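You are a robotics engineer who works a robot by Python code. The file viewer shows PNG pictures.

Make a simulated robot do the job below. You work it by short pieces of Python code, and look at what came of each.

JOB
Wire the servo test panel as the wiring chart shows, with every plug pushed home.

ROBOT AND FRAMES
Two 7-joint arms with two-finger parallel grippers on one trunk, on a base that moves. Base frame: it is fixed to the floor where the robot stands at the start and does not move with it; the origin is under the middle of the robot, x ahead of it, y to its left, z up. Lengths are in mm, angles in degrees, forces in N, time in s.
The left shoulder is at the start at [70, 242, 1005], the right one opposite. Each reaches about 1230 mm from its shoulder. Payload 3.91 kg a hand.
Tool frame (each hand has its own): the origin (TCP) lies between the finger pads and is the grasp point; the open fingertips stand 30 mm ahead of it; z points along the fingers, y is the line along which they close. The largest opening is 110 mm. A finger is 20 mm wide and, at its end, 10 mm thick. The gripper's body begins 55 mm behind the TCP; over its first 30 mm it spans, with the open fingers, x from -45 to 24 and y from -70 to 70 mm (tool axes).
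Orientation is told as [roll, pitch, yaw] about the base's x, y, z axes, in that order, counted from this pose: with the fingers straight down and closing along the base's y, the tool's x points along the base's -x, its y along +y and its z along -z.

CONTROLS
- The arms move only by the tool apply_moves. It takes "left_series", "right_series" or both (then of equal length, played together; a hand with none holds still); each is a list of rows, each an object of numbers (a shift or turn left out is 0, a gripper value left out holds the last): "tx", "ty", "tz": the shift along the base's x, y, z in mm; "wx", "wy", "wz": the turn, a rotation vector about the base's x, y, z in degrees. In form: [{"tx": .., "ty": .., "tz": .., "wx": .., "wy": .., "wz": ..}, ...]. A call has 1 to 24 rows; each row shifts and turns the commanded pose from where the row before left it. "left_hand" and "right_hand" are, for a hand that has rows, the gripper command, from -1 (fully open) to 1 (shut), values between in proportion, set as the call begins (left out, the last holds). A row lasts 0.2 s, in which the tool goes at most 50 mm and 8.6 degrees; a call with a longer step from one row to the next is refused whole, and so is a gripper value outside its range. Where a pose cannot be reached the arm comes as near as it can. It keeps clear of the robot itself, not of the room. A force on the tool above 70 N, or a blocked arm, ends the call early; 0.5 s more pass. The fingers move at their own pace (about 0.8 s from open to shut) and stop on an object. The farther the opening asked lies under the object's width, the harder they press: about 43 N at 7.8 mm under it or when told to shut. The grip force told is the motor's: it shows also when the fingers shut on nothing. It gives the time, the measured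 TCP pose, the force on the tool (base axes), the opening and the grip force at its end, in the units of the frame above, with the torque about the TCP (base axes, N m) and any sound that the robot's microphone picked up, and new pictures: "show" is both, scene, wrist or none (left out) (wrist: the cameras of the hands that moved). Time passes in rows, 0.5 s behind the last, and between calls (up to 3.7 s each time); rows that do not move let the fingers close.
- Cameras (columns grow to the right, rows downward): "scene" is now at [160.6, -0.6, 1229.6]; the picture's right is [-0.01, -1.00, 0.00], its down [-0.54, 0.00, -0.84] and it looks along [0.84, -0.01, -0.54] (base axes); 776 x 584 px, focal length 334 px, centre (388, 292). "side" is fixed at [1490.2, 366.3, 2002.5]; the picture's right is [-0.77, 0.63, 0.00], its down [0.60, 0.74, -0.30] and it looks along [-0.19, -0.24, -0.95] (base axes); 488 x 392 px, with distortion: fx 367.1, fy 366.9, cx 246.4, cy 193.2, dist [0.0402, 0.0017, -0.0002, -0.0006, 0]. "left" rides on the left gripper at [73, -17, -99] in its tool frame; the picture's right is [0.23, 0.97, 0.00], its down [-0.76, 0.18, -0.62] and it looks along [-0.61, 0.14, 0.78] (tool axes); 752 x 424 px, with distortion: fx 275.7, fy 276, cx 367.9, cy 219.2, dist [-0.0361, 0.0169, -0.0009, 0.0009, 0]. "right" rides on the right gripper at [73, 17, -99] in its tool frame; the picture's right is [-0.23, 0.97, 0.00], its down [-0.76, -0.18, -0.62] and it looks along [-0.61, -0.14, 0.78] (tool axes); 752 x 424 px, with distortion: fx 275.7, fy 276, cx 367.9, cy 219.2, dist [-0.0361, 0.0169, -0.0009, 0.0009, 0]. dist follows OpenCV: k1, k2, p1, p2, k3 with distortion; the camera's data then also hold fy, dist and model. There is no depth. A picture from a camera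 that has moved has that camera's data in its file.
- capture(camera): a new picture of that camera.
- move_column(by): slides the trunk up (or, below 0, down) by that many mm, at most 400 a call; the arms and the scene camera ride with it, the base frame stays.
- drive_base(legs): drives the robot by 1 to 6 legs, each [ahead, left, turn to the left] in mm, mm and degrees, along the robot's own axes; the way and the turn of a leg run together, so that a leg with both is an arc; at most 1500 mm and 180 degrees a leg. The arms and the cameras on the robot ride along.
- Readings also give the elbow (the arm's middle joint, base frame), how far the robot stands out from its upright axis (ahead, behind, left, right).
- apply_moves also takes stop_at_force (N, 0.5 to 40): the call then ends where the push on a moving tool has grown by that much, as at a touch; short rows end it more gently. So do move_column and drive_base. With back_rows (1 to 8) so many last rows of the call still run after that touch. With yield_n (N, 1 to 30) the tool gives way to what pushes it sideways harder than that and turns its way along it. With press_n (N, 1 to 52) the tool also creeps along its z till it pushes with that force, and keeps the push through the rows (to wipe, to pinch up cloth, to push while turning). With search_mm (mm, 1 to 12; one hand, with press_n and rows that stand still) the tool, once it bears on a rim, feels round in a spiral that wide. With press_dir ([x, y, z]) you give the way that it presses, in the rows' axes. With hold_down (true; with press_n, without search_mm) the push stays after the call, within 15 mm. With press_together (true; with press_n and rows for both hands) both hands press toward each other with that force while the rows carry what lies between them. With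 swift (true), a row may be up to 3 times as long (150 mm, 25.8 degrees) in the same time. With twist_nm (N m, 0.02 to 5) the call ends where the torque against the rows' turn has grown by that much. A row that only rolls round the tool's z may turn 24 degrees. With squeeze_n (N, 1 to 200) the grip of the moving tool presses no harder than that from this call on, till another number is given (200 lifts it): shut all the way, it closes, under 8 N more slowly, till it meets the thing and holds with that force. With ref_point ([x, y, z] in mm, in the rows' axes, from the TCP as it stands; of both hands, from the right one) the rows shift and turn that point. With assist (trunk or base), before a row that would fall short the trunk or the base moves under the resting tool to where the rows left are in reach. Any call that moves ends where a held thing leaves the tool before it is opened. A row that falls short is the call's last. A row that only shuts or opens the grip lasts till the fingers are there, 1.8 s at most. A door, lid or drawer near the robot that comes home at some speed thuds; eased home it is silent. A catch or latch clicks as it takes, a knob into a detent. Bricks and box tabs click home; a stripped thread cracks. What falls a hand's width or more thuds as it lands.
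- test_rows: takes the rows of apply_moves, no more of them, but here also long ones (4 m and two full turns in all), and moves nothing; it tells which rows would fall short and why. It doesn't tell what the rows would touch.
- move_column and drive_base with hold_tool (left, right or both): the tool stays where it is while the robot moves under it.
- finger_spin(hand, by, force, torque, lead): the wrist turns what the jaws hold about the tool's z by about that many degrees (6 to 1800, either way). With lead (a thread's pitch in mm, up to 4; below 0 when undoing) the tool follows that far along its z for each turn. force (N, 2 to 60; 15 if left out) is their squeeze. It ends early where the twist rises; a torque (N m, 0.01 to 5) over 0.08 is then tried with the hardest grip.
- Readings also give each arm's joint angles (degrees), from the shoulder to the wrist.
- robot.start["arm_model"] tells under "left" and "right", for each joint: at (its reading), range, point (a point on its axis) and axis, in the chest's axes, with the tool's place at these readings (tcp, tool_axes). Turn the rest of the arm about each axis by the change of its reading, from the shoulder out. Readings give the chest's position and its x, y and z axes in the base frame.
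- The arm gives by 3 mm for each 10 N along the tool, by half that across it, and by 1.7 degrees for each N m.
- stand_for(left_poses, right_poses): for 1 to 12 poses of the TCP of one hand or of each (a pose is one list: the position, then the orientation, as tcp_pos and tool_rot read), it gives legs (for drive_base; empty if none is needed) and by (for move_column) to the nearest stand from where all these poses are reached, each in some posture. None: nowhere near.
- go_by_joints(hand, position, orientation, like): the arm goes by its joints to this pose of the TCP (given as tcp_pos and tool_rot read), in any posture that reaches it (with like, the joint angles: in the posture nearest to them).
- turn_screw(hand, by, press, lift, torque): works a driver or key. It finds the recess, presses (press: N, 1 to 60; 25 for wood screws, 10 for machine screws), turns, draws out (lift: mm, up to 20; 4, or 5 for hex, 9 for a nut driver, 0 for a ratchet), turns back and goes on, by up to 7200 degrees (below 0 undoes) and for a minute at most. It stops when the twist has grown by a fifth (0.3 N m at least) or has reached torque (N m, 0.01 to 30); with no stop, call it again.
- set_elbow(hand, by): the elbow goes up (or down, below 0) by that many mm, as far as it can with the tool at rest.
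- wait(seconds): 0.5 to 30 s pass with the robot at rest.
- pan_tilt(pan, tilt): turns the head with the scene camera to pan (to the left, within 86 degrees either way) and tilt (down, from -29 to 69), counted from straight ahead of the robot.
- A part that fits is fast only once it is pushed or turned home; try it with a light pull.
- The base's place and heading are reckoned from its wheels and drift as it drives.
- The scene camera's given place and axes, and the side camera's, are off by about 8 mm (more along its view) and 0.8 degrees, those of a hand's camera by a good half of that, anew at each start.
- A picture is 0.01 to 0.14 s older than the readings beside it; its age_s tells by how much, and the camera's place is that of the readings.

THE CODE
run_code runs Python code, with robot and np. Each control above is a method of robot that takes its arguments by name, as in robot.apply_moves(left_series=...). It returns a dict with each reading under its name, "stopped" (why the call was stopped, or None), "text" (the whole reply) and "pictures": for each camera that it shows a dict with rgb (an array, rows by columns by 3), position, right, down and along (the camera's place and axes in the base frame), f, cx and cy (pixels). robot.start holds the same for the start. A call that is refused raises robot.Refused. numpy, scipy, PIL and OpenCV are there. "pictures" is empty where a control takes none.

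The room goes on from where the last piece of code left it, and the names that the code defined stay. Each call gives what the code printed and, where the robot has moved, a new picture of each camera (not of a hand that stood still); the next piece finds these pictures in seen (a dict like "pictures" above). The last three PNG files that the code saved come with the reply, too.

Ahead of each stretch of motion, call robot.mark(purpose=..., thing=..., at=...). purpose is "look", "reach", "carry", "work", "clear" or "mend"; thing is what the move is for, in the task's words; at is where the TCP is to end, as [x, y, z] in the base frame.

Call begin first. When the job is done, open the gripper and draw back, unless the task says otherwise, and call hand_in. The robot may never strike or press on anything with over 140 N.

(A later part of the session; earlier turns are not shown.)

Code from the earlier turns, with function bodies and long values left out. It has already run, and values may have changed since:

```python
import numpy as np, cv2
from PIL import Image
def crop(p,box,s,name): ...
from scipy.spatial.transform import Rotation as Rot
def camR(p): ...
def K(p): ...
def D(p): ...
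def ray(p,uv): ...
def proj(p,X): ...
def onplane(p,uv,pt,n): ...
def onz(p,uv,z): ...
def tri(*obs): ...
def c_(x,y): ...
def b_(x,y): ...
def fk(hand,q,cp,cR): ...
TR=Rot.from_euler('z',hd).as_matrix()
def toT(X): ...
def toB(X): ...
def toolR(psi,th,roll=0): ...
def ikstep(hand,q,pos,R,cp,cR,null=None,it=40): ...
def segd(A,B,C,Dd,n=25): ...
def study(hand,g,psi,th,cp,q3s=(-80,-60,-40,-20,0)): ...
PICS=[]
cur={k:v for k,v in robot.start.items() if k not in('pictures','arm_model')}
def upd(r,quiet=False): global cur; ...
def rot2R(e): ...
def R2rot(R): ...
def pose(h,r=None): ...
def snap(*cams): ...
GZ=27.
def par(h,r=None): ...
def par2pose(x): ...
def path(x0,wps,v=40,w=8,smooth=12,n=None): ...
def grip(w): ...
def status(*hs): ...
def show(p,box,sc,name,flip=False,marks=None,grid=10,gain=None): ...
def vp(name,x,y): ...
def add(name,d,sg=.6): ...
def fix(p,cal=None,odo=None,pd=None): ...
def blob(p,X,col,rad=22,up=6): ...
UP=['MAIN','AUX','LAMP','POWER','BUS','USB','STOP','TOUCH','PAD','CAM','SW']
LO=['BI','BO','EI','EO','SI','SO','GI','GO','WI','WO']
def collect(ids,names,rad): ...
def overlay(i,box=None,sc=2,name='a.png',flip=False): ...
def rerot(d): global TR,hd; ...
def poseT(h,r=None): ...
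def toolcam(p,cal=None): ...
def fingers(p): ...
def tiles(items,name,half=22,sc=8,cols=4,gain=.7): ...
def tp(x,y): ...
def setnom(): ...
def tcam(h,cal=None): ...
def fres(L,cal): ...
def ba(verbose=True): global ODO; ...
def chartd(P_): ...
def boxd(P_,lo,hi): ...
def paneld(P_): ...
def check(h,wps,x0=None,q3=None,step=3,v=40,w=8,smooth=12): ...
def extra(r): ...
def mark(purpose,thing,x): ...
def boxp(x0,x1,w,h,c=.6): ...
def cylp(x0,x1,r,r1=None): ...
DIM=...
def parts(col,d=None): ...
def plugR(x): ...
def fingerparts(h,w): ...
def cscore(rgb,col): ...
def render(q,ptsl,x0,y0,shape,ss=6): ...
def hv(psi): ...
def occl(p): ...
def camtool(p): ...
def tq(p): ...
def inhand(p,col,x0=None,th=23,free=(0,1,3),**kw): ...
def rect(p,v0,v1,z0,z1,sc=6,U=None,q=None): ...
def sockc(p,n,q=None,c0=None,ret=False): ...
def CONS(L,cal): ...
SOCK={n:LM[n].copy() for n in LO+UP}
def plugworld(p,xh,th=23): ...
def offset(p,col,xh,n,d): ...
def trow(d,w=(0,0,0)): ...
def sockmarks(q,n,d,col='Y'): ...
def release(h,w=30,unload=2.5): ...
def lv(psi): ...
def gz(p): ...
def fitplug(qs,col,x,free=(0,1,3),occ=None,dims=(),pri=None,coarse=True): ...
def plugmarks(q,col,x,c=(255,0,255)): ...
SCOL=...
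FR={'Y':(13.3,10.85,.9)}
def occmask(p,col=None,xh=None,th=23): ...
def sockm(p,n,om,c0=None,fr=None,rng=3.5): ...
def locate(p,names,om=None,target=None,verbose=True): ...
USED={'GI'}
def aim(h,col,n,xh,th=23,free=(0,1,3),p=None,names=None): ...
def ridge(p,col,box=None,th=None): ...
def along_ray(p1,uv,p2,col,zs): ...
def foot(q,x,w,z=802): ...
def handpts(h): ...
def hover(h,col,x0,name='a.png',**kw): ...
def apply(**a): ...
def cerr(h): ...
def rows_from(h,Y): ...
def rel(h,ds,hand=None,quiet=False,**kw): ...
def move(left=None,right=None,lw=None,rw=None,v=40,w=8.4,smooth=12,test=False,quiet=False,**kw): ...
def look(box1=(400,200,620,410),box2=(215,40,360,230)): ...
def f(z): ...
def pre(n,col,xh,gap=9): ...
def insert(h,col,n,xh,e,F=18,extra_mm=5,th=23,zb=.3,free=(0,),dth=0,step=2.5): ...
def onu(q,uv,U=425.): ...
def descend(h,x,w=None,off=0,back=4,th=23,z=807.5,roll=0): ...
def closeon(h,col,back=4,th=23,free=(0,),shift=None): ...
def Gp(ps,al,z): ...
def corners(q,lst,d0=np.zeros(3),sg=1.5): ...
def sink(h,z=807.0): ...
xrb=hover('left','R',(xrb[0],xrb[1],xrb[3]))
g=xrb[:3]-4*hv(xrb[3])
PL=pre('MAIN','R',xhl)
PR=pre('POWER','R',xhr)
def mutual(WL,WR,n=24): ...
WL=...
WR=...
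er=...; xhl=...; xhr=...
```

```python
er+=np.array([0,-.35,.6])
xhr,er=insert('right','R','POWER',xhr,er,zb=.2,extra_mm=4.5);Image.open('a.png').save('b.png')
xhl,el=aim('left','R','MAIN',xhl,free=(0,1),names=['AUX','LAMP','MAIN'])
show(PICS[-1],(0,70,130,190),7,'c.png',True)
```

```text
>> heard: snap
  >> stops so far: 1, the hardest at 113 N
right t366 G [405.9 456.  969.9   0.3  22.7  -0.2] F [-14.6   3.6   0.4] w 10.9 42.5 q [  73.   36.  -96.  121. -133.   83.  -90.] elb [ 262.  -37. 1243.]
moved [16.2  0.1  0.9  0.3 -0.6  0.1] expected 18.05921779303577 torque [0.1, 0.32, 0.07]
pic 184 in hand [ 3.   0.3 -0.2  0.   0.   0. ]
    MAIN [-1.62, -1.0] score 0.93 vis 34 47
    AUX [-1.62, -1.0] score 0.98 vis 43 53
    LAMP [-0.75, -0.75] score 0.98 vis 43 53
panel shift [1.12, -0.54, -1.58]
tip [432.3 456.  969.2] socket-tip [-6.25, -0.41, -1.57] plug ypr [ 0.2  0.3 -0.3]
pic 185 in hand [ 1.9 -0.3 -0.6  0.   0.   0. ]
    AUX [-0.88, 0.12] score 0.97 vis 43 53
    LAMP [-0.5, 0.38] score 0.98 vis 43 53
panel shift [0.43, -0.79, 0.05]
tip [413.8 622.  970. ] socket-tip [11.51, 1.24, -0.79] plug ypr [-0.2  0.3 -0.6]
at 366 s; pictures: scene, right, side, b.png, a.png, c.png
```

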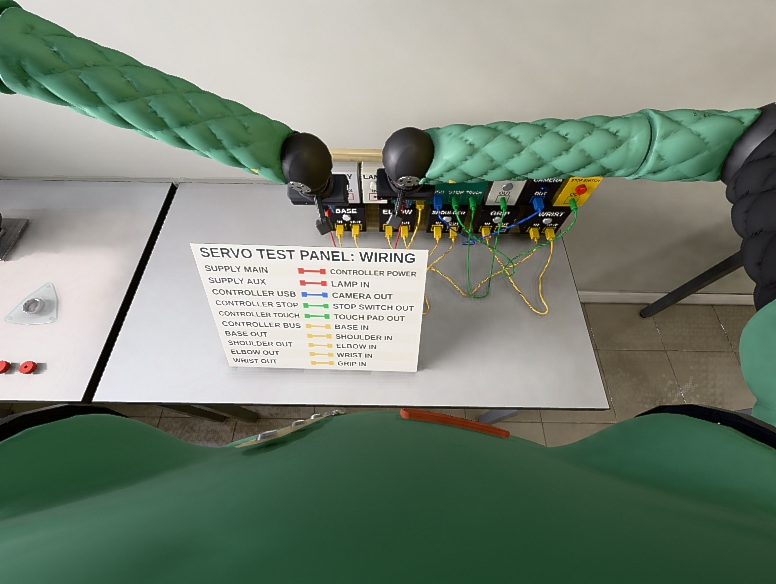

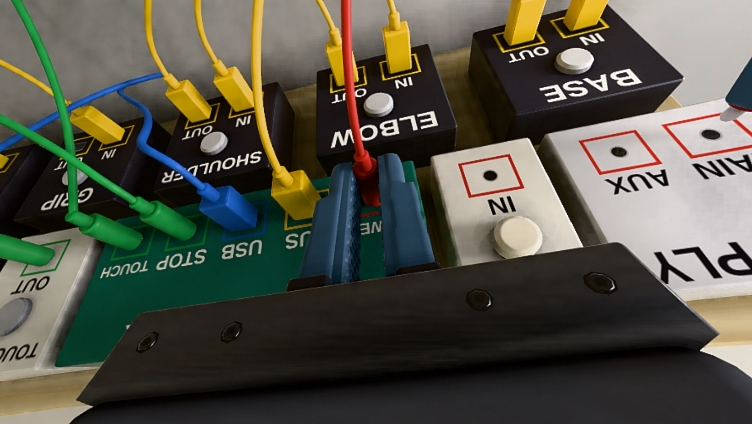

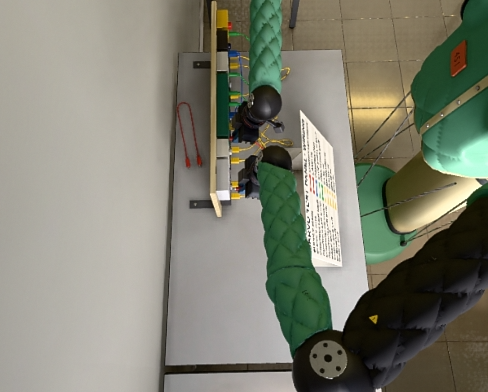

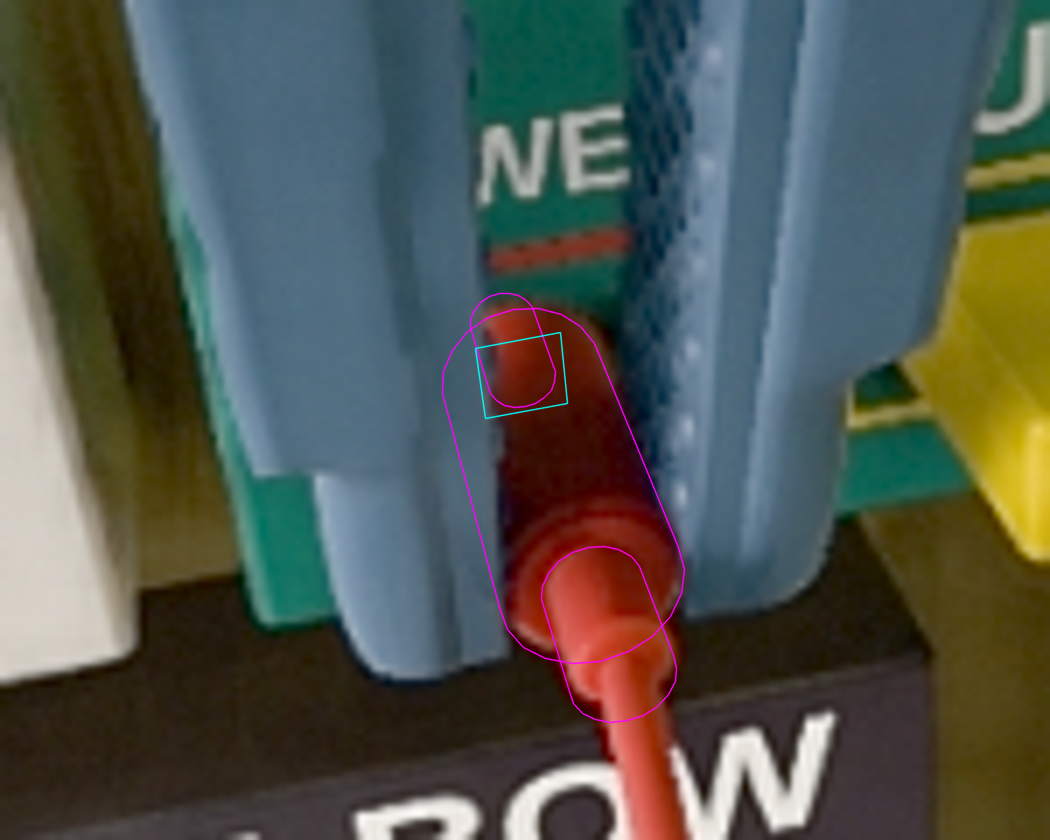

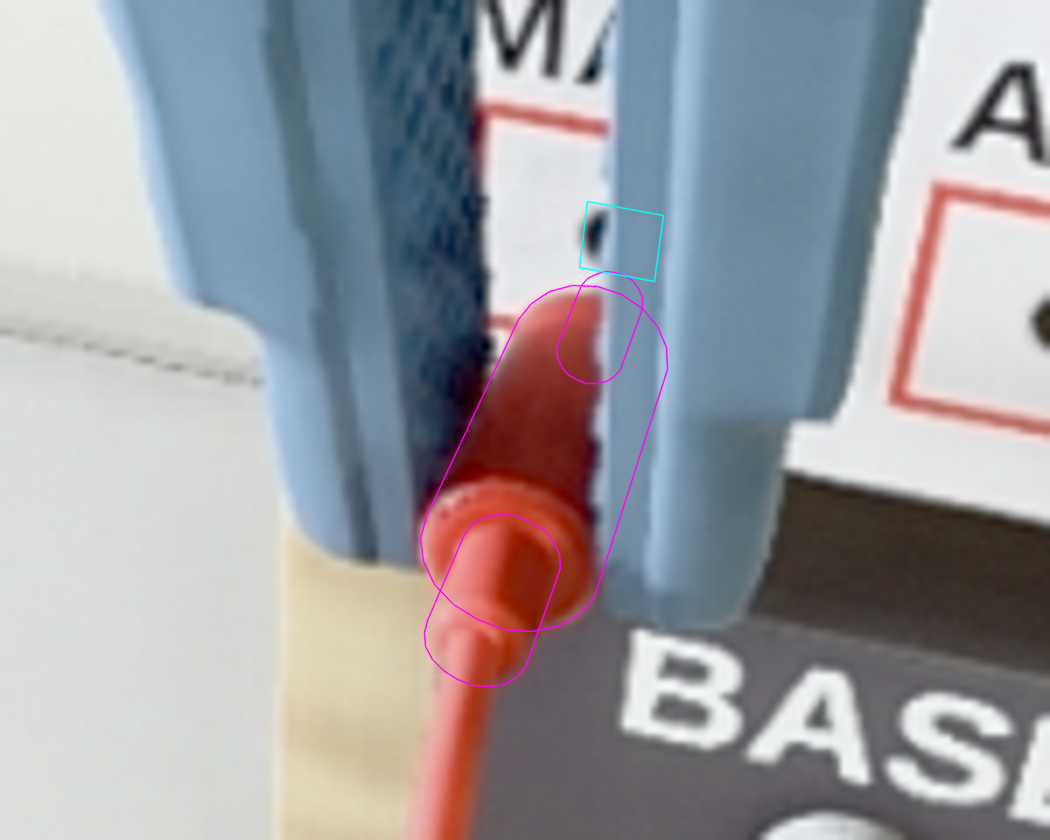

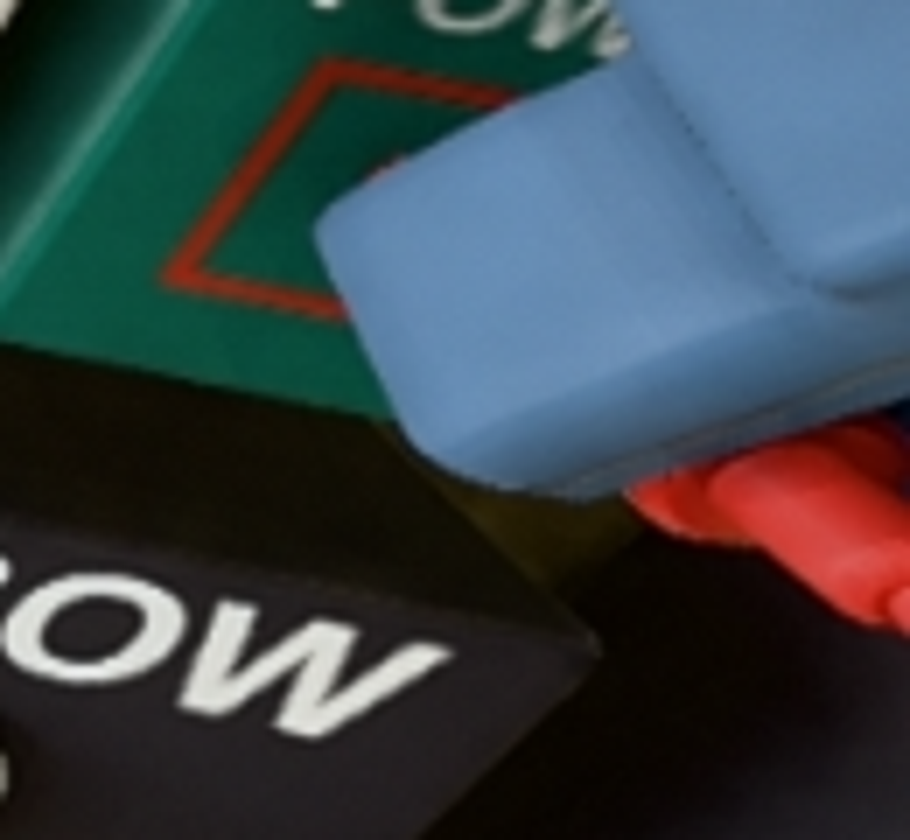

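```python
USED.add('POWER')
el+=np.array([0,.6,.5])
xhl,el=insert('left','R','MAIN',xhl,el,zb=.2,extra_mm=4.2)
a=look((280,130,480,260),(160,80,300,260))
```

```text
STOPPED: stopped in row 9 (left hand): the force on the tool changed by as much as was asked; the commanded pose now lies on the row's line, as far along as the tool got
  >> heard: snap
  >> stops so far: 1, the hardest at 113 N
  >> stopped in row 9 (left hand): the force on the tool changed by as much as was asked; the commanded pose now lies on the row's line, as far along as the tool got
left t369 G [407.4 622.5 971.3  -0.1  22.6  -0.6] F [-5.8  1.2  2.2] w 11.1 42.5 q [  99.   39. -126.  124. -128.   61.  -82.] elb [ 244. 1052. 1428.]
moved [18.6  0.1  2.1 -0.1 -0.1 -0.2] expected 20.510651939504953 torque [0.06, 0.04, 0.06]
pic 186 in hand [ 1.7 -0.3 -0.6  0.   0.   0. ]
    AUX [-1.88, -0.62] score 0.97 vis 43 53
    LAMP [-1.25, -0.5] score 0.98 vis 43 53
panel shift [0.58, -1.72, -0.88]
tip [432.2 622.1 970.1] socket-tip [-6.73, 0.13, -1.76] plug ypr [-0.2  0.6 -0.6]
[187, 188]
at 369 s; pictures: scene, left, side, a.png, b.png, c.png
```

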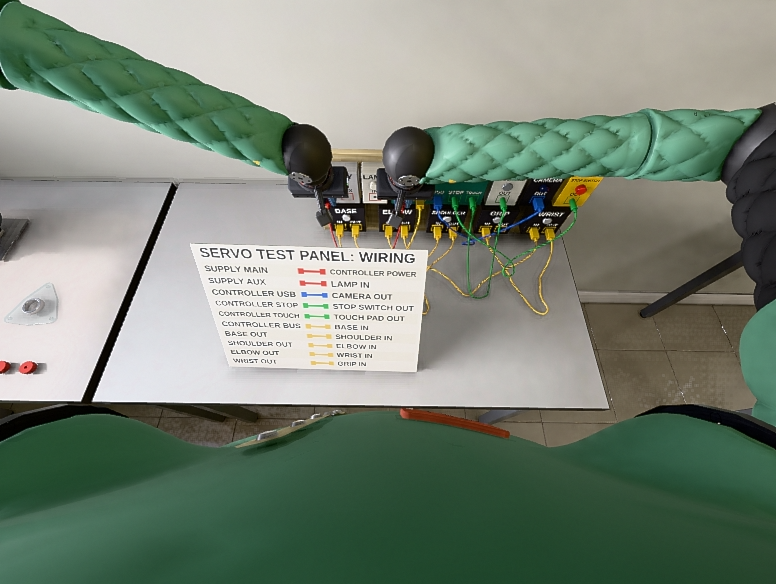

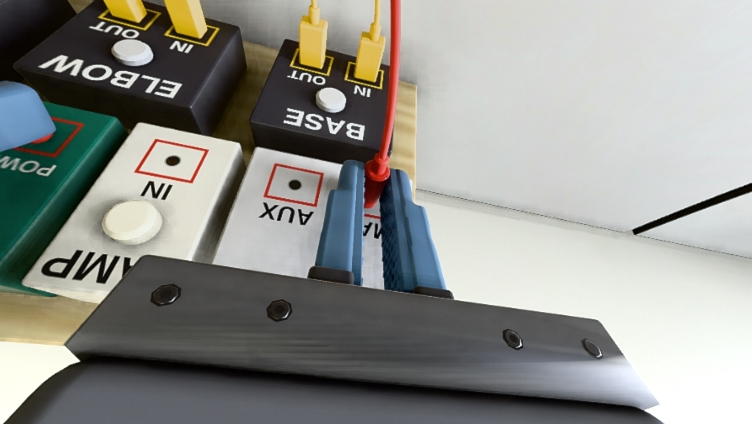

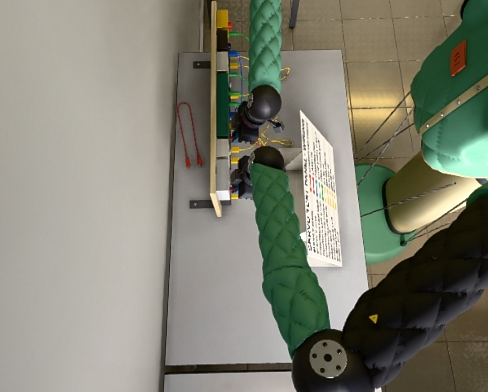

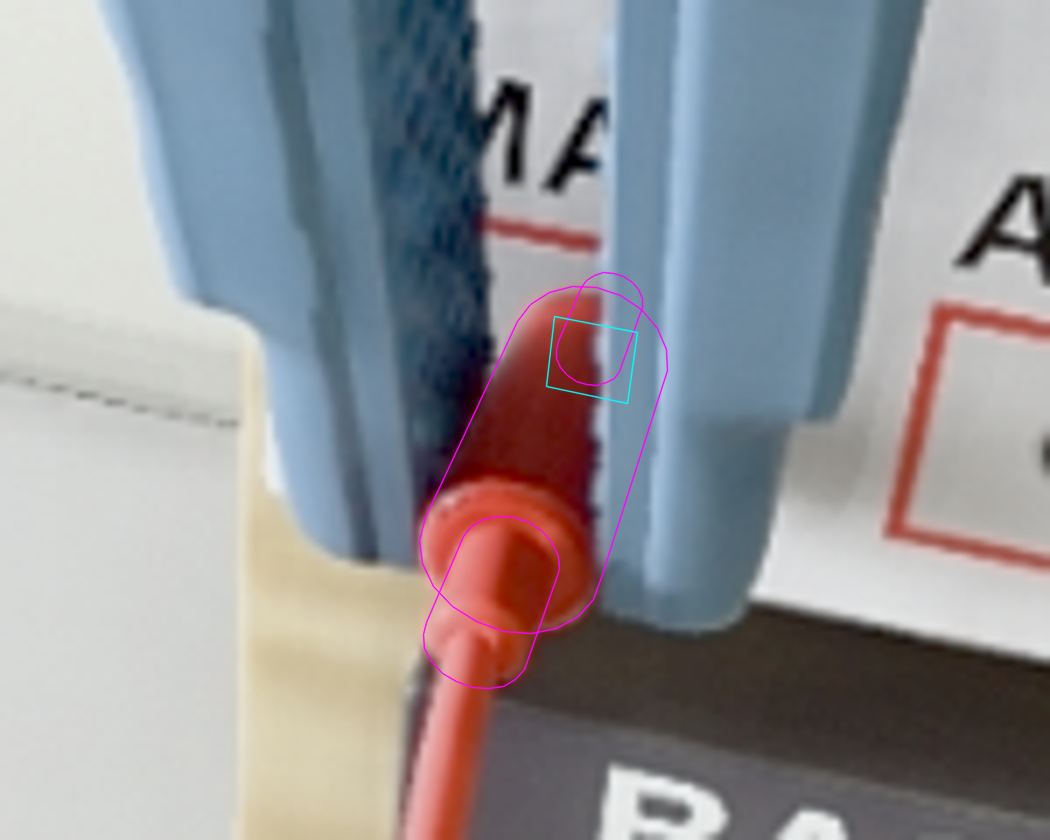

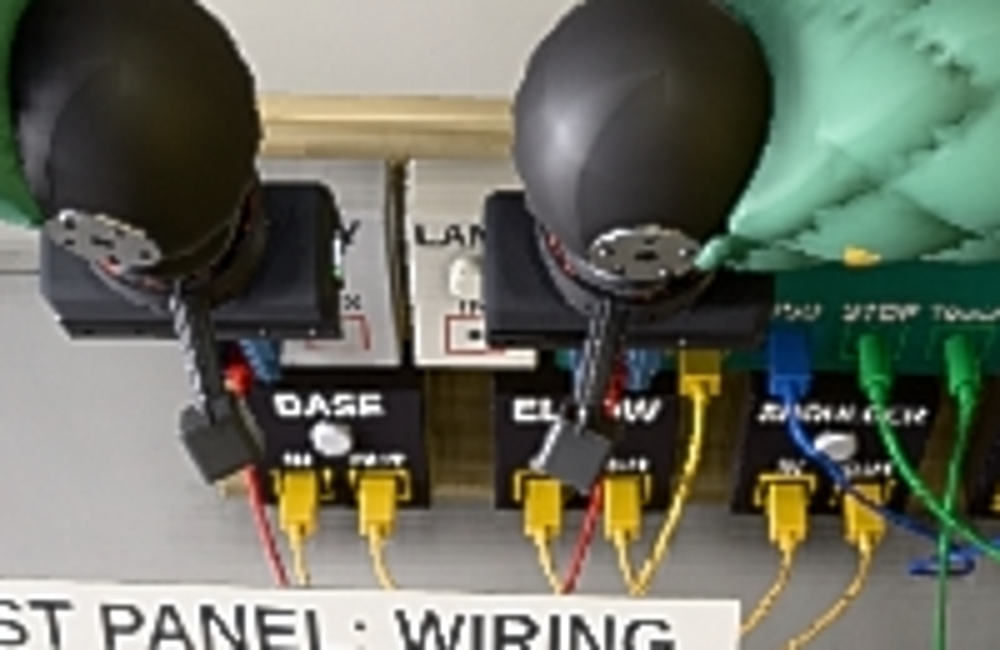

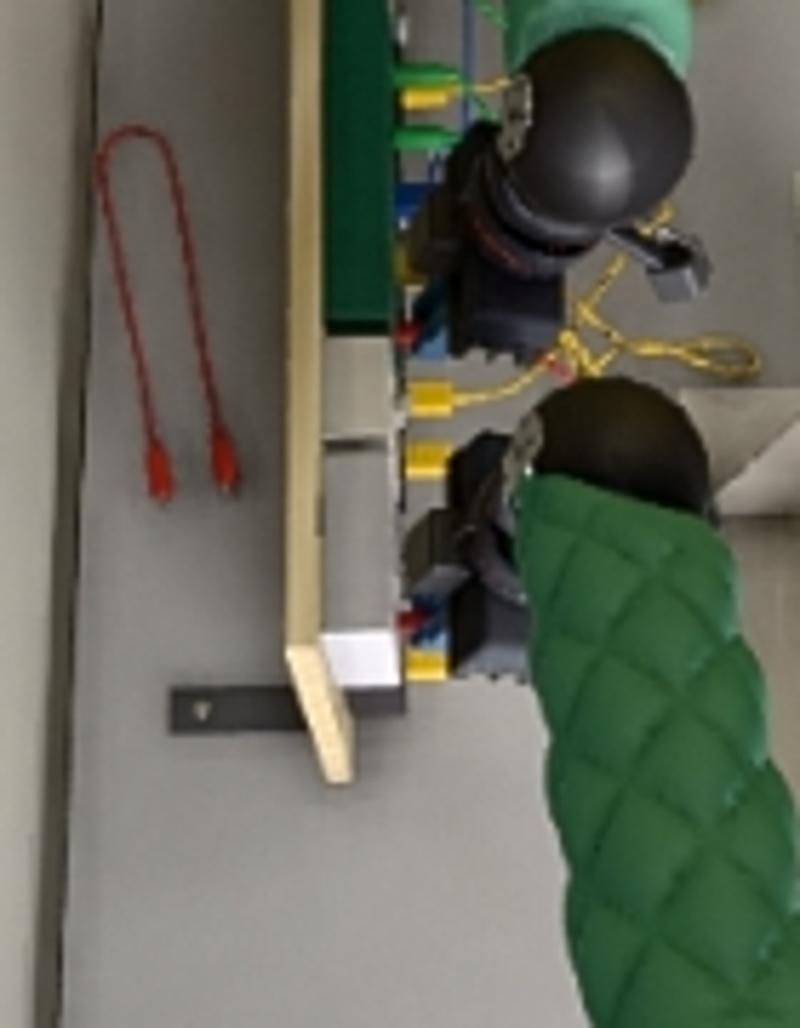

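```python
USED.add('MAIN')
qd=fix(a[1]);qs=fix(a[0])
R2=[]
for uv in[(160,468),(225,457)]:
    c=onz(qd,vp('c.png',*uv),806.7);R2.append(fitplug([qd],'R',(c[0],c[1],806.7,98)));print(R2[-1])
print('bend',onz(qd,vp('c.png',135,130),802),'table edge',onz(qd,vp('c.png',80,500),800.3),'board top back',onz(qd,vp('c.png',288,650),1062),onz(qd,vp('c.png',290,100),1062))
print('cams',qs['position'],qd['position'])
show(PICS[182+0],(400,150,752,300),3,'a.png')
sc=PICS[179-1];show(sc,(570,270,776,320),5,'b.png');show(a[1],(180,0,225,60),14,'c.png')
```

```text
[579.  469.1 806.7 100.7   0.    0. ]
[539.4 462.  806.7 100.6   0.    0. ]
bend [602.2 224.8 802. ] table edge [628.3 483.1 800.3] board top back [ 471.   666.7 1062. ] [ 473.   369.1 1062. ]
cams [-122.6  489.2 1552.1] [ 370.6  969.2 2009.2]
at 369 s; pictures: a.png, b.png, c.png
```

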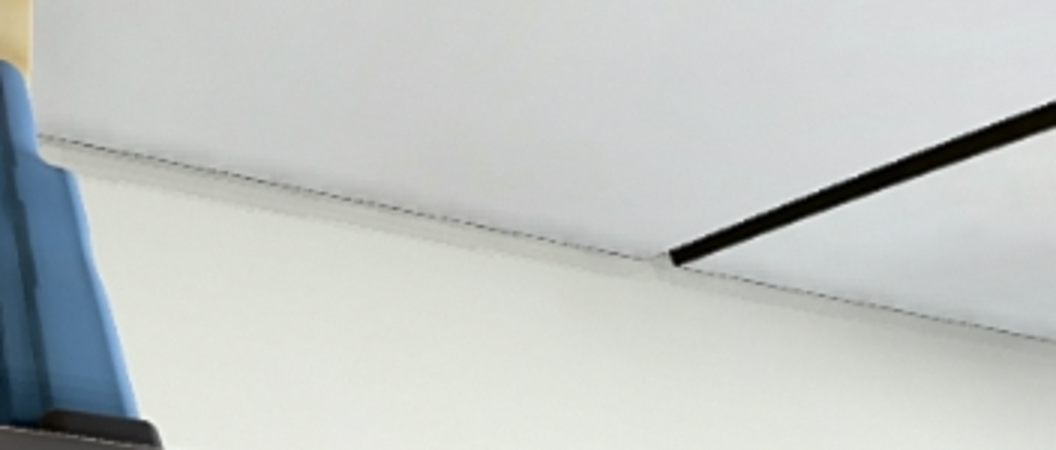

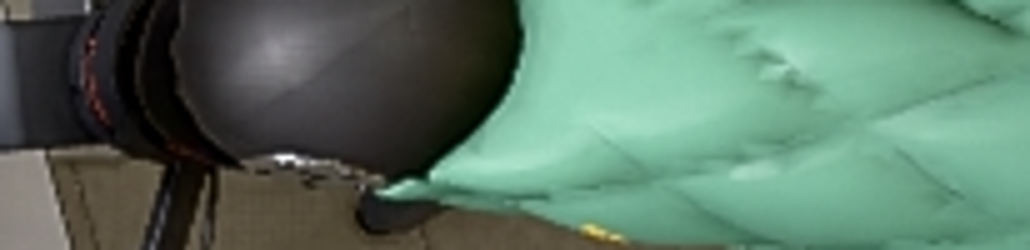

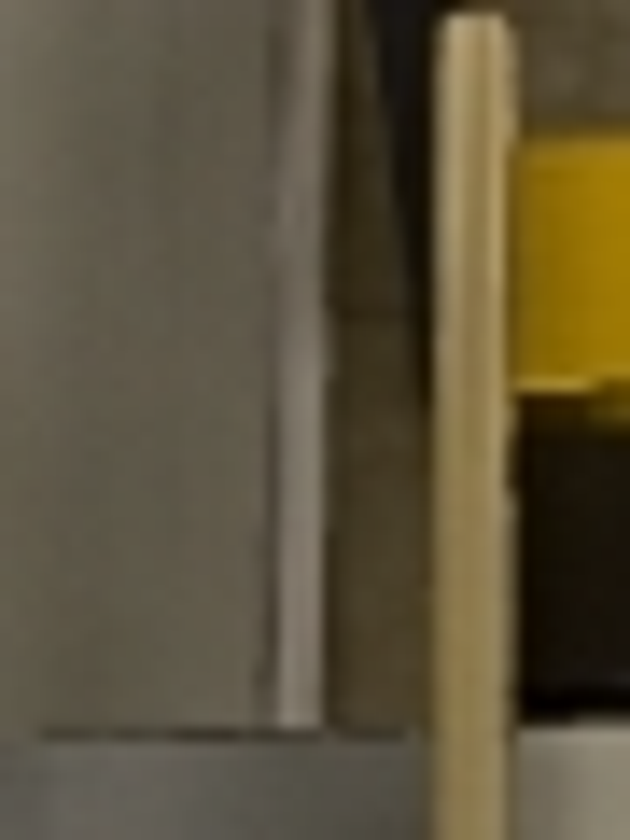

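```python
for y in(400,700):print(onz(qd,vp('c.png',324,y),0),onz(qd,vp('c.png',277,y),80),onz(qd,vp('c.png',277,y),120))
print([onz(qs,uv,0) for uv in[(590,303),(660,304),(760,305)]])
g=R2[0][:3]-4*hv(92)
WL=[(388,623,1000,0,19),(385,610,1090,12,19),(470,545,1115,48,21),(560,485,1090,82,23),(g[0]-1,g[1],1000,92,23),(g[0],g[1],852,92,23)]
for q3 in(-126,-108):
    check('left',WL+[(g[0],g[1],807,92,23)],step=2 if q3==-126 else 100,q3=q3)
WR=[(386,456,1000,0,19),(366,400,1062,0,18),(305,140,1065,0,23)]
mutual(WL,WR);print(move(left=WL,right=WR,test=True))
```

```text
[ 643.1 -825.     0. ] [ 653.6 -754.    80. ] [ 647.8 -718.3  120. ]
[ 640.8 -656.8    0. ] [ 651.  -592.5   80. ] [ 645.2 -560.1  120. ]
[array([ 633.2, -567.2,    0. ]), array([ 633.9, -931.7,    0. ]), array([  637.3, -1455.3,     0. ])]
0 [397. 623. 987.   0.  21.  -0.] [ 100.   39. -126.  124. -124.   61.  -84.] 20 33 38 119 145
2 [ 386.  614. 1060.    8.   19.    0.] [ 109.   37. -126.  127. -114.   64.  -77.] 17 85 104 184 211
4 [ 407.  593. 1096.   21.   20.    0.] [ 113.   32. -126.  124. -106.   67.  -66.] 20 131 126 226 234
6 [ 443.  566. 1107.   36.   20.    0.] [ 114.   25. -126.  117.  -99.   69.  -54.] 21 173 117 254 227
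8 [ 480.  539. 1112.   52.   21.    0.] [ 114.   19. -126.  108.  -92.   72.  -45.] 21 219 118 284 180
10 [ 520.  512. 1101.   67.   22.    0.] [ 111.   13. -126.   98.  -86.   76.  -36.] 21 253 78 310 126
12 [ 559.  485. 1086.   82.   23.    0.] [ 108.    8. -126.   86.  -80.   80.  -29.] 21 293 39 339 71
14 [ 575.  469. 1016.   90.   23.    0.] [ 101.    5. -126.   78.  -80.   80.  -23.] 21 304 23 311 43
16 [579. 465. 941.  92.  23.   0.] [  94.    4. -126.   73.  -83.   79.  -22.] 21 306 17 269 37
18 [579. 465. 864.  92.  23.   0.] [  88.    3. -126.   68.  -88.   77.  -22.] 21 313 16 224 27
20 [579. 465. 807.  92.  23.   0.] [  83.    1. -126.   63.  -90.   75.  -23.] 21 320 16 188 -10
min: joint margin, hand-chart, hand-panel, forearm-chart, forearm-panel [ 17  33  16 119 -10]
20 [579. 465. 807.  92.  23.   0.] [  74.    6. -108.   63. -107.   86.  -25.] 29 320 16 132 -30
min: joint margin, hand-chart, hand-panel, forearm-chart, forearm-panel [ 17  33  16 111 -30]
[(53, 166), (50, 167), (50, 170), (49, 180), (52, 186), (42, 186), (25, 188), (13, 195), (4, 207), (18, 221), (43, 235), (72, 250), (101, 266), (132, 283), (164, 300), (180, 316), (192, 330), (209, 346), (220, 365), (227, 386), (238, 410), (253, 435), (272, 461), (282, 475)]
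19 every row is in reach
True
at 369 s; pictures: scene, side
```

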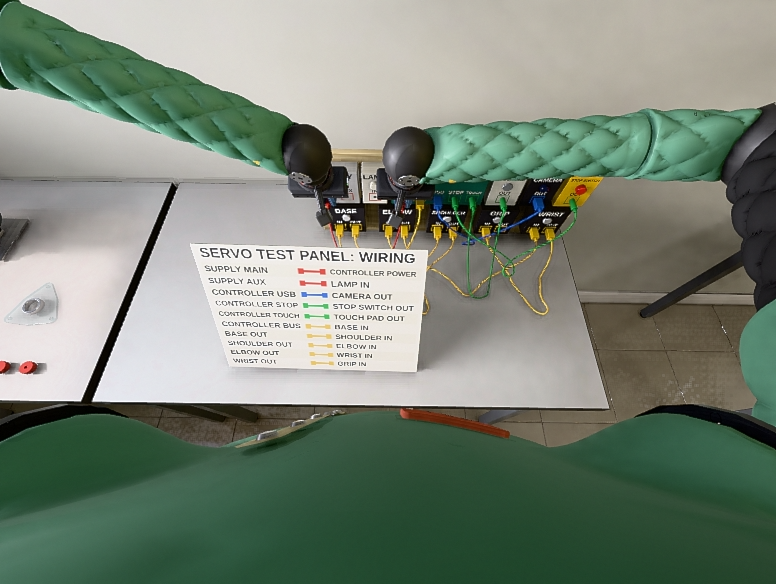

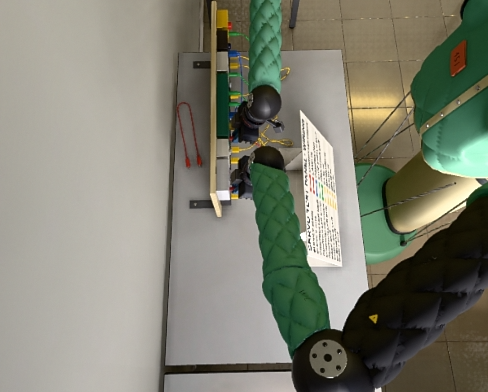

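```python
print(robot.capture(camera='side')['text'][:2500])
print({k:v for k,v in cur.items() if 'left_' not in k and 'right_' not in k and k not in('arm_model',)})
print([k for k in robot.start.keys()])
```

```text
taken
{'stopped': "stopped in row 9 (left hand): the force on the tool changed by as much as was asked; the commanded pose now lies on the row's line, as far along as the tool got", 'text': "t: 368.8\nleft_tcp_pos: [1296.7, 82.9, 996.2]\nleft_tool_rot: [-0.6, -22.6, -39.3]\nleft_ft_force: [-3.7, 4.6, 2.2]\nleft_ft_torque: [0.07, -0.01, 0.06]\nleft_width: 11.1\nleft_finger_force: 42.5\nleft_joint angles: [99.0, 38.9, -126.3, 124.2, -128.5, 61.2, -81.7]\nleft_elbow: [1450.8, 511.4, 1427.9]\nright_tcp_pos: [1189.6, -45.1, 994.9]\nright_tool_rot: [-0.1, -22.4, -38.9]\nright_ft_force: [-3.9, 4.7, 0.7]\nright_ft_torque: [0.07, 0.06, 0.08]\nright_width: 10.9\nright_finger_force: 43.6\nright_joint angles: [73.4, 36.2, -96.3, 121.3, -132.9, 83.0, -89.9]\nright_elbow: [771.3, -338.6, 1245.2]\nleft joints allow a turn about the tool's z of: [100.0, -310.0]\ntrunk travel left (down, up): [-825.0, 115.0]\nrobot x, y, heading: [706.2, 389.1, -38.3]\nstands out: [676.0, 270.0, 655.0, 612.0]\nchest position: [714.9, 385.1, 1378.4]\nchest axes: [[0.7818, -0.6235, -0.0082], [0.6235, 0.7818, -0.0006], [0.0068, -0.0047, 1.0]]\nhead pan, tilt: [0.0, 62.0]\nheard: snap\nstops so far: 1, the hardest at 113 N\nstopped in row 9 (left hand): the force on the tool changed by as much as was asked; the commanded pose now lies on the row's line, as far along as the tool got", 't': 368.8, 'trunk travel left (down, up)': [-825.0, 115.0], 'robot x, y, heading': [706.2, 389.1, -38.3], 'stands out': [676.0, 270.0, 655.0, 612.0], 'chest position': [714.9, 385.1, 1378.4], 'chest axes': [[0.7818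, -0.6235, -0.0082], [0.6235, 0.7818, -0.0006], [0.0068, -0.0047, 1.0]], 'head pan, tilt': [0.0, 62.0], 'taken': '', "left joints allow a turn about the tool's z of": [100.0, -310.0], "right joints allow a turn about the tool's z of": [300.0, -110.0], 'stopped in row 14 (right hand)': "the force on the tool changed by as much as was asked; the commanded pose now lies on the row's line, as far along as the tool got", 'heard': 'snap', 'stops so far': '1, the hardest at 113 N', 'stopped in row 5 (left hand)': 'the force on the tool passed its limit at 113 N (the readings are from after the stop); the commanded pose is now the measured one', 'stopped in row 11 (right hand)': "the force on the tool changed by as much as was asked; the commanded pose now lies on the row's line, as far along as the tool got", 'stopped in row 3 (right hand)': "the force on the tool changed by as much as was asked; the commanded pose now lies on the row's line, as far along as the tool got", 'stopped in row 9 (left hand)': "the force on the tool changed by as much as was asked; the commanded pose now lies on the row's line, as far along as the tool got"}
['stopped', 'text', 't', 'left_tcp_pos', 'left_tool_rot', 'left_ft_force', 'left_ft_torque', 'left_width', 'left_finger_force', 'left_joint angles', 'left_elbow', 'right_tcp_pos', 'right_tool_rot', 'right_ft_force', 'right_ft_torque', 'right_width', 'right_finger_force', 'right_joint angles', 'right_elbow', 'trunk travel left (down, up)', 'robot x, y, heading', 'stands out', 'chest position', 'chest axes', 'head pan, tilt', 'pictures', 'arm_model']
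at 369 s; pictures: none, as the robot has not moved
```

```python
cp0=toT(cur['chest position']);cR=TR.T@np.array(cur['chest axes']).T
def clr(x,q3,dcp=(0,0,0),h='left',q0=(83,1,-126,63,-90,75,-23)):
    x=np.array(list(x)+[0]*(6-len(x)),float);R=toolR(*x[3:]);pos=x[:3]-GZ*R[:,2];q=np.array(q0,float);cp=cp0+np.array(dcp)
    for k in np.linspace(q[2],q3,6):q,e_,m=ikstep(h,q,pos,R,cp,cR,k)
    t,T,p,a_=fk(h,q,cp,cR);s=np.linspace(0,.6,40);fa=p[5]+s[:,None]*(p[3]-p[5]);r=np.interp(s*np.linalg.norm(p[3]-p[5]),[0,100,250],[43,45,51])
    d=np.minimum(boxd(fa,np.array([458,18,800]),np.array([475,666,1062])),boxd(fa,np.array([426,30,835]),np.array([462,645,1045])))-r
    H=handpts(h);Pn=pos+H[:,:3]@R.T
    return dict(q=q.round().tolist(),m=int(m),err=round(float(np.linalg.norm(t-pos)),1),fore=int(d.min()),wall=int(min((650-Pn[:,0]-H[:,3]).min(),650-p[5][0]-48)),board=int((Pn[:,0]-H[:,3]-475).min()),wr=p[5].round().tolist())
for dcp in[(0,0,0),(0,0,100),(60,0,0),(60,0,100),(0,-200,0),(0,-200,100),(0,200,0)]:
    for q3 in(-110,-126,-140):
        print(dcp,q3,clr((579,465,807,90,23),q3,dcp))
```

```text
(0, 0, 0) -110 {'q': [75.0, 6.0, -110.0, 64.0, -106.0, 85.0, -26.0], 'm': 28, 'err': 0.0, 'fore': -20, 'wall': 14, 'board': 47, 'wr': [579.0, 380.0, 1007.0]}
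(0, 0, 0) -126 {'q': [83.0, 1.0, -126.0, 64.0, -91.0, 75.0, -24.0], 'm': 20, 'err': 0.1, 'fore': -1, 'wall': 14, 'board': 47, 'wr': [579.0, 380.0, 1007.0]}
(0, 0, 0) -140 {'q': [89.0, -4.0, -140.0, 64.0, -77.0, 66.0, -25.0], 'm': 7, 'err': 0.0, 'fore': 8, 'wall': 14, 'board': 47, 'wr': [579.0, 380.0, 1007.0]}
(0, 0, 100) -110 {'q': [67.0, 2.0, -110.0, 52.0, -110.0, 80.0, -30.0], 'm': 24, 'err': 0.0, 'fore': -17, 'wall': 14, 'board': 47, 'wr': [579.0, 380.0, 1007.0]}
(0, 0, 100) -126 {'q': [74.0, -2.0, -126.0, 52.0, -95.0, 72.0, -28.0], 'm': 21, 'err': 0.2, 'fore': -2, 'wall': 14, 'board': 47, 'wr': [579.0, 380.0, 1007.0]}
(0, 0, 100) -140 {'q': [79.0, -7.0, -140.0, 52.0, -81.0, 65.0, -28.0], 'm': 7, 'err': 0.0, 'fore': 5, 'wall': 14, 'board': 47, 'wr': [579.0, 380.0, 1007.0]}
(60, 0, 0) -110 {'q': [75.0, 9.0, -110.0, 75.0, -108.0, 87.0, -18.0], 'm': 28, 'err': 0.0, 'fore': -6, 'wall': 14, 'board': 47, 'wr': [579.0, 380.0, 1007.0]}
(60, 0, 0) -126 {'q': [84.0, 4.0, -126.0, 75.0, -94.0, 75.0, -16.0], 'm': 20, 'err': 0.1, 'fore': 15, 'wall': 14, 'board': 47, 'wr': [579.0, 380.0, 1007.0]}
(60, 0, 0) -140 {'q': [91.0, -3.0, -140.0, 75.0, -80.0, 65.0, -17.0], 'm': 7, 'err': 0.0, 'fore': 24, 'wall': 14, 'board': 47, 'wr': [579.0, 380.0, 1007.0]}
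(60, 0, 100) -110 {'q': [67.0, 6.0, -110.0, 65.0, -113.0, 82.0, -22.0], 'm': 28, 'err': 0.0, 'fore': -4, 'wall': 14, 'board': 47, 'wr': [579.0, 380.0, 1007.0]}
(60, 0, 100) -126 {'q': [75.0, 2.0, -126.0, 65.0, -98.0, 73.0, -19.0], 'm': 20, 'err': 0.2, 'fore': 13, 'wall': 14, 'board': 47, 'wr': [579.0, 380.0, 1007.0]}
(60, 0, 100) -140 {'q': [81.0, -4.0, -140.0, 65.0, -85.0, 64.0, -19.0], 'm': 7, 'err': 0.0, 'fore': 22, 'wall': 14, 'board': 47, 'wr': [579.0, 380.0, 1007.0]}
(0, -200, 0) -110 {'q': [76.0, 24.0, -110.0, 76.0, -110.0, 82.0, -30.0], 'm': 33, 'err': 0.0, 'fore': -22, 'wall': 14, 'board': 47, 'wr': [579.0, 380.0, 1007.0]}
(0, -200, 0) -126 {'q': [85.0, 19.0, -126.0, 76.0, -99.0, 72.0, -28.0], 'm': 21, 'err': 0.0, 'fore': -2, 'wall': 14, 'board': 47, 'wr': [579.0, 380.0, 1007.0]}
(0, -200, 0) -140 {'q': [91.0, 13.0, -140.0, 76.0, -87.0, 63.0, -27.0], 'm': 7, 'err': 0.0, 'fore': 10, 'wall': 14, 'board': 47, 'wr': [579.0, 380.0, 1007.0]}
(0, -200, 100) -110 {'q': [69.0, 20.0, -110.0, 66.0, -114.0, 77.0, -33.0], 'm': 36, 'err': 0.0, 'fore': -15, 'wall': 14, 'board': 47, 'wr': [579.0, 380.0, 1007.0]}
(0, -200, 100) -126 {'q': [76.0, 16.0, -126.0, 66.0, -101.0, 68.0, -30.0], 'm': 21, 'err': 0.0, 'fore': 0, 'wall': 14, 'board': 47, 'wr': [579.0, 380.0, 1007.0]}
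(0, -200, 100) -140 {'q': [82.0, 10.0, -140.0, 66.0, -89.0, 60.0, -29.0], 'm': 7, 'err': 0.0, 'fore': 11, 'wall': 14, 'board': 47, 'wr': [579.0, 380.0, 1007.0]}
(0, 200, 0) -110 {'q': [71.0, -18.0, -110.0, 35.0, -103.0, 86.0, -32.0], 'm': 5, 'err': 0.0, 'fore': -36, 'wall': 14, 'board': 47, 'wr': [579.0, 380.0, 1007.0]}
(0, 200, 0) -126 {'q': [75.0, -20.0, -126.0, 35.0, -85.0, 81.0, -31.0], 'm': 2, 'err': 0.1, 'fore': -26, 'wall': 14, 'board': 47, 'wr': [579.0, 380.0, 1007.0]}
(0, 200, 0) -140 {'q': [79.0, -24.0, -140.0, 35.0, -70.0, 76.0, -32.0], 'm': 0, 'err': 0.0, 'fore': -20, 'wall': 14, 'board': 47, 'wr': [579.0, 380.0, 1007.0]}
at 369 s; pictures: none, as the robot has not moved
```

```python
for x_ in[(575,465,806.6,90,8,3),(575,465,806.6,90,5,3),(576,465,806.6,90,8,2),(575,465,850,90,8,3)]:
    for q3 in(-120,-130,-138,-144):print(x_,q3,clr(x_,q3))
H=handpts('left')
for th in(5,8,12):
    R=toolR(0,th);Pn=np.array([408.5,519,969.3])-GZ*R[:,2]+H[:,:3]@R.T
    d=np.minimum(boxd(Pn,np.array([458,18,800]),np.array([475,666,1062])),boxd(Pn,np.array([425,30,835]),np.array([462,645,1046])))-H[:,3]
    print(th,d.min().round(1),Pn[d.argmin()].round(),'chart',(chartd(Pn-[20,0,0])-H[:,3]).min().round())
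# module top and board front from pictures
p=PICS[153-1+0];print(p['cam'],p['id'])
for i in(187,):
    s=PICS[i];q=fix(s)
    show(s,(330,150,400,200),12,'b.png',marks=[(proj(q,[(425,v,1045) for v in(490,548)]),(255,0,0)),(proj(q,[(458,v,1045) for v in(490,548)]),(0,255,0)),(proj(q,[(458,v,1062) for v in(490,548)]),(0,0,255)),(proj(q,[(475,v,1062) for v in(490,548)]),(255,0,255)),(proj(q,SOCK['LAMP']),(0,255,255))])
A=rect(PICS[72],590,670,940,1080,5);Image.fromarray(A).save('c.png')
```

```text
(575, 465, 806.6, 90, 8, 3) -120 {'q': [82.0, 8.0, -120.0, 68.0, -88.0, 66.0, -29.0], 'm': 26, 'err': 0.1, 'fore': 6, 'wall': 10, 'board': 47, 'wr': [586.0, 435.0, 1021.0]}
(575, 465, 806.6, 90, 8, 3) -130 {'q': [87.0, 5.0, -130.0, 68.0, -78.0, 60.0, -30.0], 'm': 17, 'err': 0.1, 'fore': 16, 'wall': 10, 'board': 47, 'wr': [586.0, 435.0, 1021.0]}
(575, 465, 806.6, 90, 8, 3) -138 {'q': [90.0, 1.0, -138.0, 68.0, -70.0, 55.0, -32.0], 'm': 9, 'err': 0.0, 'fore': 21, 'wall': 10, 'board': 47, 'wr': [586.0, 435.0, 1021.0]}
(575, 465, 806.6, 90, 8, 3) -144 {'q': [93.0, -2.0, -144.0, 68.0, -63.0, 51.0, -34.0], 'm': 3, 'err': 0.0, 'fore': 24, 'wall': 10, 'board': 47, 'wr': [586.0, 435.0, 1021.0]}
(575, 465, 806.6, 90, 5, 3) -120 {'q': [82.0, 9.0, -120.0, 69.0, -86.0, 64.0, -30.0], 'm': 26, 'err': 0.1, 'fore': 7, 'wall': 10, 'board': 47, 'wr': [586.0, 446.0, 1022.0]}
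(575, 465, 806.6, 90, 5, 3) -130 {'q': [87.0, 6.0, -130.0, 69.0, -77.0, 57.0, -31.0], 'm': 17, 'err': 0.1, 'fore': 17, 'wall': 10, 'board': 47, 'wr': [586.0, 446.0, 1022.0]}
(575, 465, 806.6, 90, 5, 3) -138 {'q': [90.0, 3.0, -138.0, 69.0, -68.0, 52.0, -33.0], 'm': 9, 'err': 0.0, 'fore': 22, 'wall': 10, 'board': 47, 'wr': [586.0, 446.0, 1022.0]}
(575, 465, 806.6, 90, 5, 3) -144 {'q': [93.0, -1.0, -144.0, 69.0, -61.0, 48.0, -36.0], 'm': 3, 'err': 0.0, 'fore': 25, 'wall': 10, 'board': 47, 'wr': [586.0, 446.0, 1022.0]}
(576, 465, 806.6, 90, 8, 2) -120 {'q': [82.0, 9.0, -120.0, 69.0, -89.0, 66.0, -28.0], 'm': 26, 'err': 0.1, 'fore': 5, 'wall': 12, 'board': 46, 'wr': [583.0, 435.0, 1021.0]}
(576, 465, 806.6, 90, 8, 2) -130 {'q': [87.0, 5.0, -130.0, 69.0, -79.0, 59.0, -29.0], 'm': 17, 'err': 0.1, 'fore': 15, 'wall': 12, 'board': 46, 'wr': [583.0, 435.0, 1021.0]}
(576, 465, 806.6, 90, 8, 2) -138 {'q': [90.0, 2.0, -138.0, 69.0, -71.0, 54.0, -31.0], 'm': 9, 'err': 0.0, 'fore': 20, 'wall': 12, 'board': 46, 'wr': [583.0, 435.0, 1021.0]}
(576, 465, 806.6, 90, 8, 2) -144 {'q': [93.0, -1.0, -144.0, 69.0, -64.0, 50.0, -33.0], 'm': 3, 'err': 0.0, 'fore': 23, 'wall': 12, 'board': 46, 'wr': [583.0, 435.0, 1021.0]}
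(575, 465, 850, 90, 8, 3) -120 {'q': [85.0, 9.0, -120.0, 72.0, -86.0, 68.0, -28.0], 'm': 26, 'err': 0.1, 'fore': 36, 'wall': 10, 'board': 47, 'wr': [586.0, 435.0, 1065.0]}
(575, 465, 850, 90, 8, 3) -130 {'q': [90.0, 6.0, -130.0, 72.0, -76.0, 61.0, -29.0], 'm': 17, 'err': 0.1, 'fore': 43, 'wall': 10, 'board': 47, 'wr': [586.0, 435.0, 1065.0]}
(575, 465, 850, 90, 8, 3) -138 {'q': [94.0, 2.0, -138.0, 72.0, -68.0, 56.0, -32.0], 'm': 9, 'err': 0.0, 'fore': 47, 'wall': 10, 'board': 47, 'wr': [586.0, 435.0, 1065.0]}
(575, 465, 850, 90, 8, 3) -144 {'q': [97.0, -1.0, -144.0, 72.0, -61.0, 52.0, -34.0], 'm': 3, 'err': 0.0, 'fore': 49, 'wall': 10, 'board': 47, 'wr': [586.0, 435.0, 1065.0]}
5 8.9 [ 446.  462. 1055.] chart 60.0
8 10.8 [ 442.  462. 1057.] chart 52.0
12 12.9 [ 435.  462. 1059.] chart 41.0
left 152
at 369 s; pictures: b.png, c.png
```

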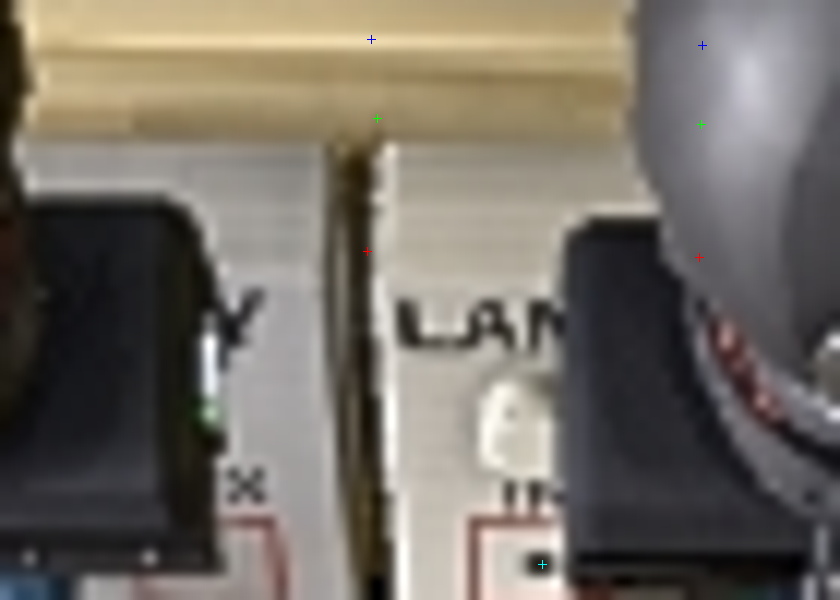

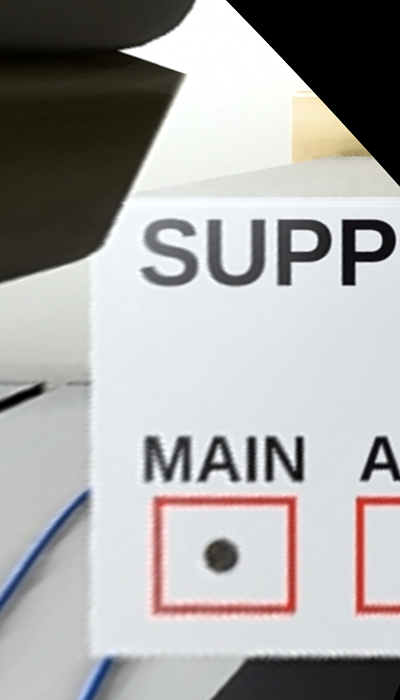

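```python
def offset(p,col,xh,n,d,th=23):
    c,R=plugworld(p,xh,th);tip=c+R[:,0]*(DIM[col]['L']/2+DIM[col]['nl']);e=SOCK[n]+d-tip
    print('tip',tip,'socket-tip',np.round(e,2).tolist(),'plug ypr',Rot.from_matrix(R).as_euler('ZYX',degrees=True));return e
def aim(h,col,n,xh,th=23,free=(0,1,3),p=None,names=None):
    p=p or snap(h);xh,c=inhand(p,col,xh,th,free=free,coarse=False);print('pic',p['id'],'in hand',xh)
    d=locate(p,names or [k for k in(LO if n in LO else UP) if k not in USED and SCOL[k] in FR],occmask(p,col,xh,th),n);e=offset(p,col,xh,n,d,th)
    show(p,(300,130,450,250),7,'a.png',True,gain=.6,marks=plugmarks(c,col,xh)+sockmarks(fix(p),n,d,col));return xh,e
DIM['R']['nl']=8.3
WL=[(388,623,1000,0,19),(383,622,1095,6,16),(470,560,1118,45,12),(555,485,1105,82,8),(573,466,1075,90,8,2),(574,465,980,90,8,2)]
WR=[(386,456,1000,0,19),(366,395,1062,0,18),(305,150,1065,0,23)]
YL=path(par('left'),WL,36);YR=path(par('right'),WR,40);n=len(YL);YR=np.vstack([YR]+[YR[-1:]]*(n-len(YR)));print(n)
o=[]
for xl,xr_ in zip(YL,YR):
    S=[]
    for h,x_ in(('left',xl),('right',xr_)):
        R=toolR(*x_[3:]);H=handpts(h);S.append((x_[:3]-GZ*R[:,2]+H[:,:3]@R.T,H[:,3]))
    o.append(int((np.linalg.norm(S[0][0][:,None]-S[1][0][None],axis=2)-S[0][1][:,None]-S[1][1][None]).min()))
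print(o);check('left',WL,step=3)
t=robot.test_rows(left_series=rows_from('left',YL),right_series=rows_from('right',YR))['text'];print(t)
if t=='every row is in reach' and min(o)>30 and n<=24:
    mark('clear','red plugs in SUPPLY MAIN and CONTROLLER POWER',WL[0])
    r=upd(apply(left_series=[trow((-1,0,0),(0,0,0)),trow((0,0,0),(0,0,0))],right_series=[trow((-2.5,0,0),(0,0,0)),trow((0,0,0),(0,0,0))],left_hand=grip(23),right_hand=grip(23)),True)
    mark('reach','plug of the red lead behind the panel',(575,465,806.6,90,8,2))
    r=upd(apply(left_series=rows_from('left',YL),right_series=rows_from('right',YR),left_hand=grip(23)),True);extra(r);status('left','right')
    a=look((280,90,520,260),(150,60,290,230))
```

```text
18
[53, 66, 89, 113, 134, 144, 155, 175, 204, 236, 254, 260, 272, 287, 297, 297, 299, 301]
2 [ 385.  622. 1061.    4.   17.    0.] [ 109.   39. -126.  127. -111.   62.  -84.] 17 89 105 187 212
5 [ 418.  597. 1104.   22.   14.    0.] [ 114.   32. -126.  121.  -98.   64.  -72.] 21 159 128 249 236
8 [ 469.  560. 1117.   45.   12.    0.] [ 115.   25. -126.  110.  -87.   66.  -57.] 21 224 127 297 176
11 [ 521.  515. 1110.   67.   10.    0.] [ 113.   18. -126.   98.  -77.   67.  -42.] 21 268 69 337 109
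14 [ 571.  468. 1074.   89.    8.    2.] [ 107.   11. -126.   84.  -69.   69.  -29.] 21 313 23 355 43
17 [574. 465. 980.  90.   8.   2.] [  99.    9. -126.   80.  -75.   66.  -27.] 21 304 19 300 38
min: joint margin, hand-chart, hand-panel, forearm-chart, forearm-panel [ 17  33  19 120  38]
every row is in reach
  >> stops so far: 1, the hardest at 113 N
left t375 G [573.8 462.7 980.2  89.8   8.2   2. ] F [ 0.7 -0.1  0.5] w 23.4 0.0 q [  93.   14. -116.   82.  -85.   74.  -25.] elb [ 342.  832. 1401.]
right t375 G [ 302.3  150.4 1065.7   -0.1   23.    -0.1] F [0.7 0.1 0.4] w 23.2 0.1 q [  73.   78.  -90.  141. -128.   73. -110.] elb [ -36. -274. 1347.]
[189, 190]
at 375 s; pictures: scene, right, left, side, b.png, c.png
```

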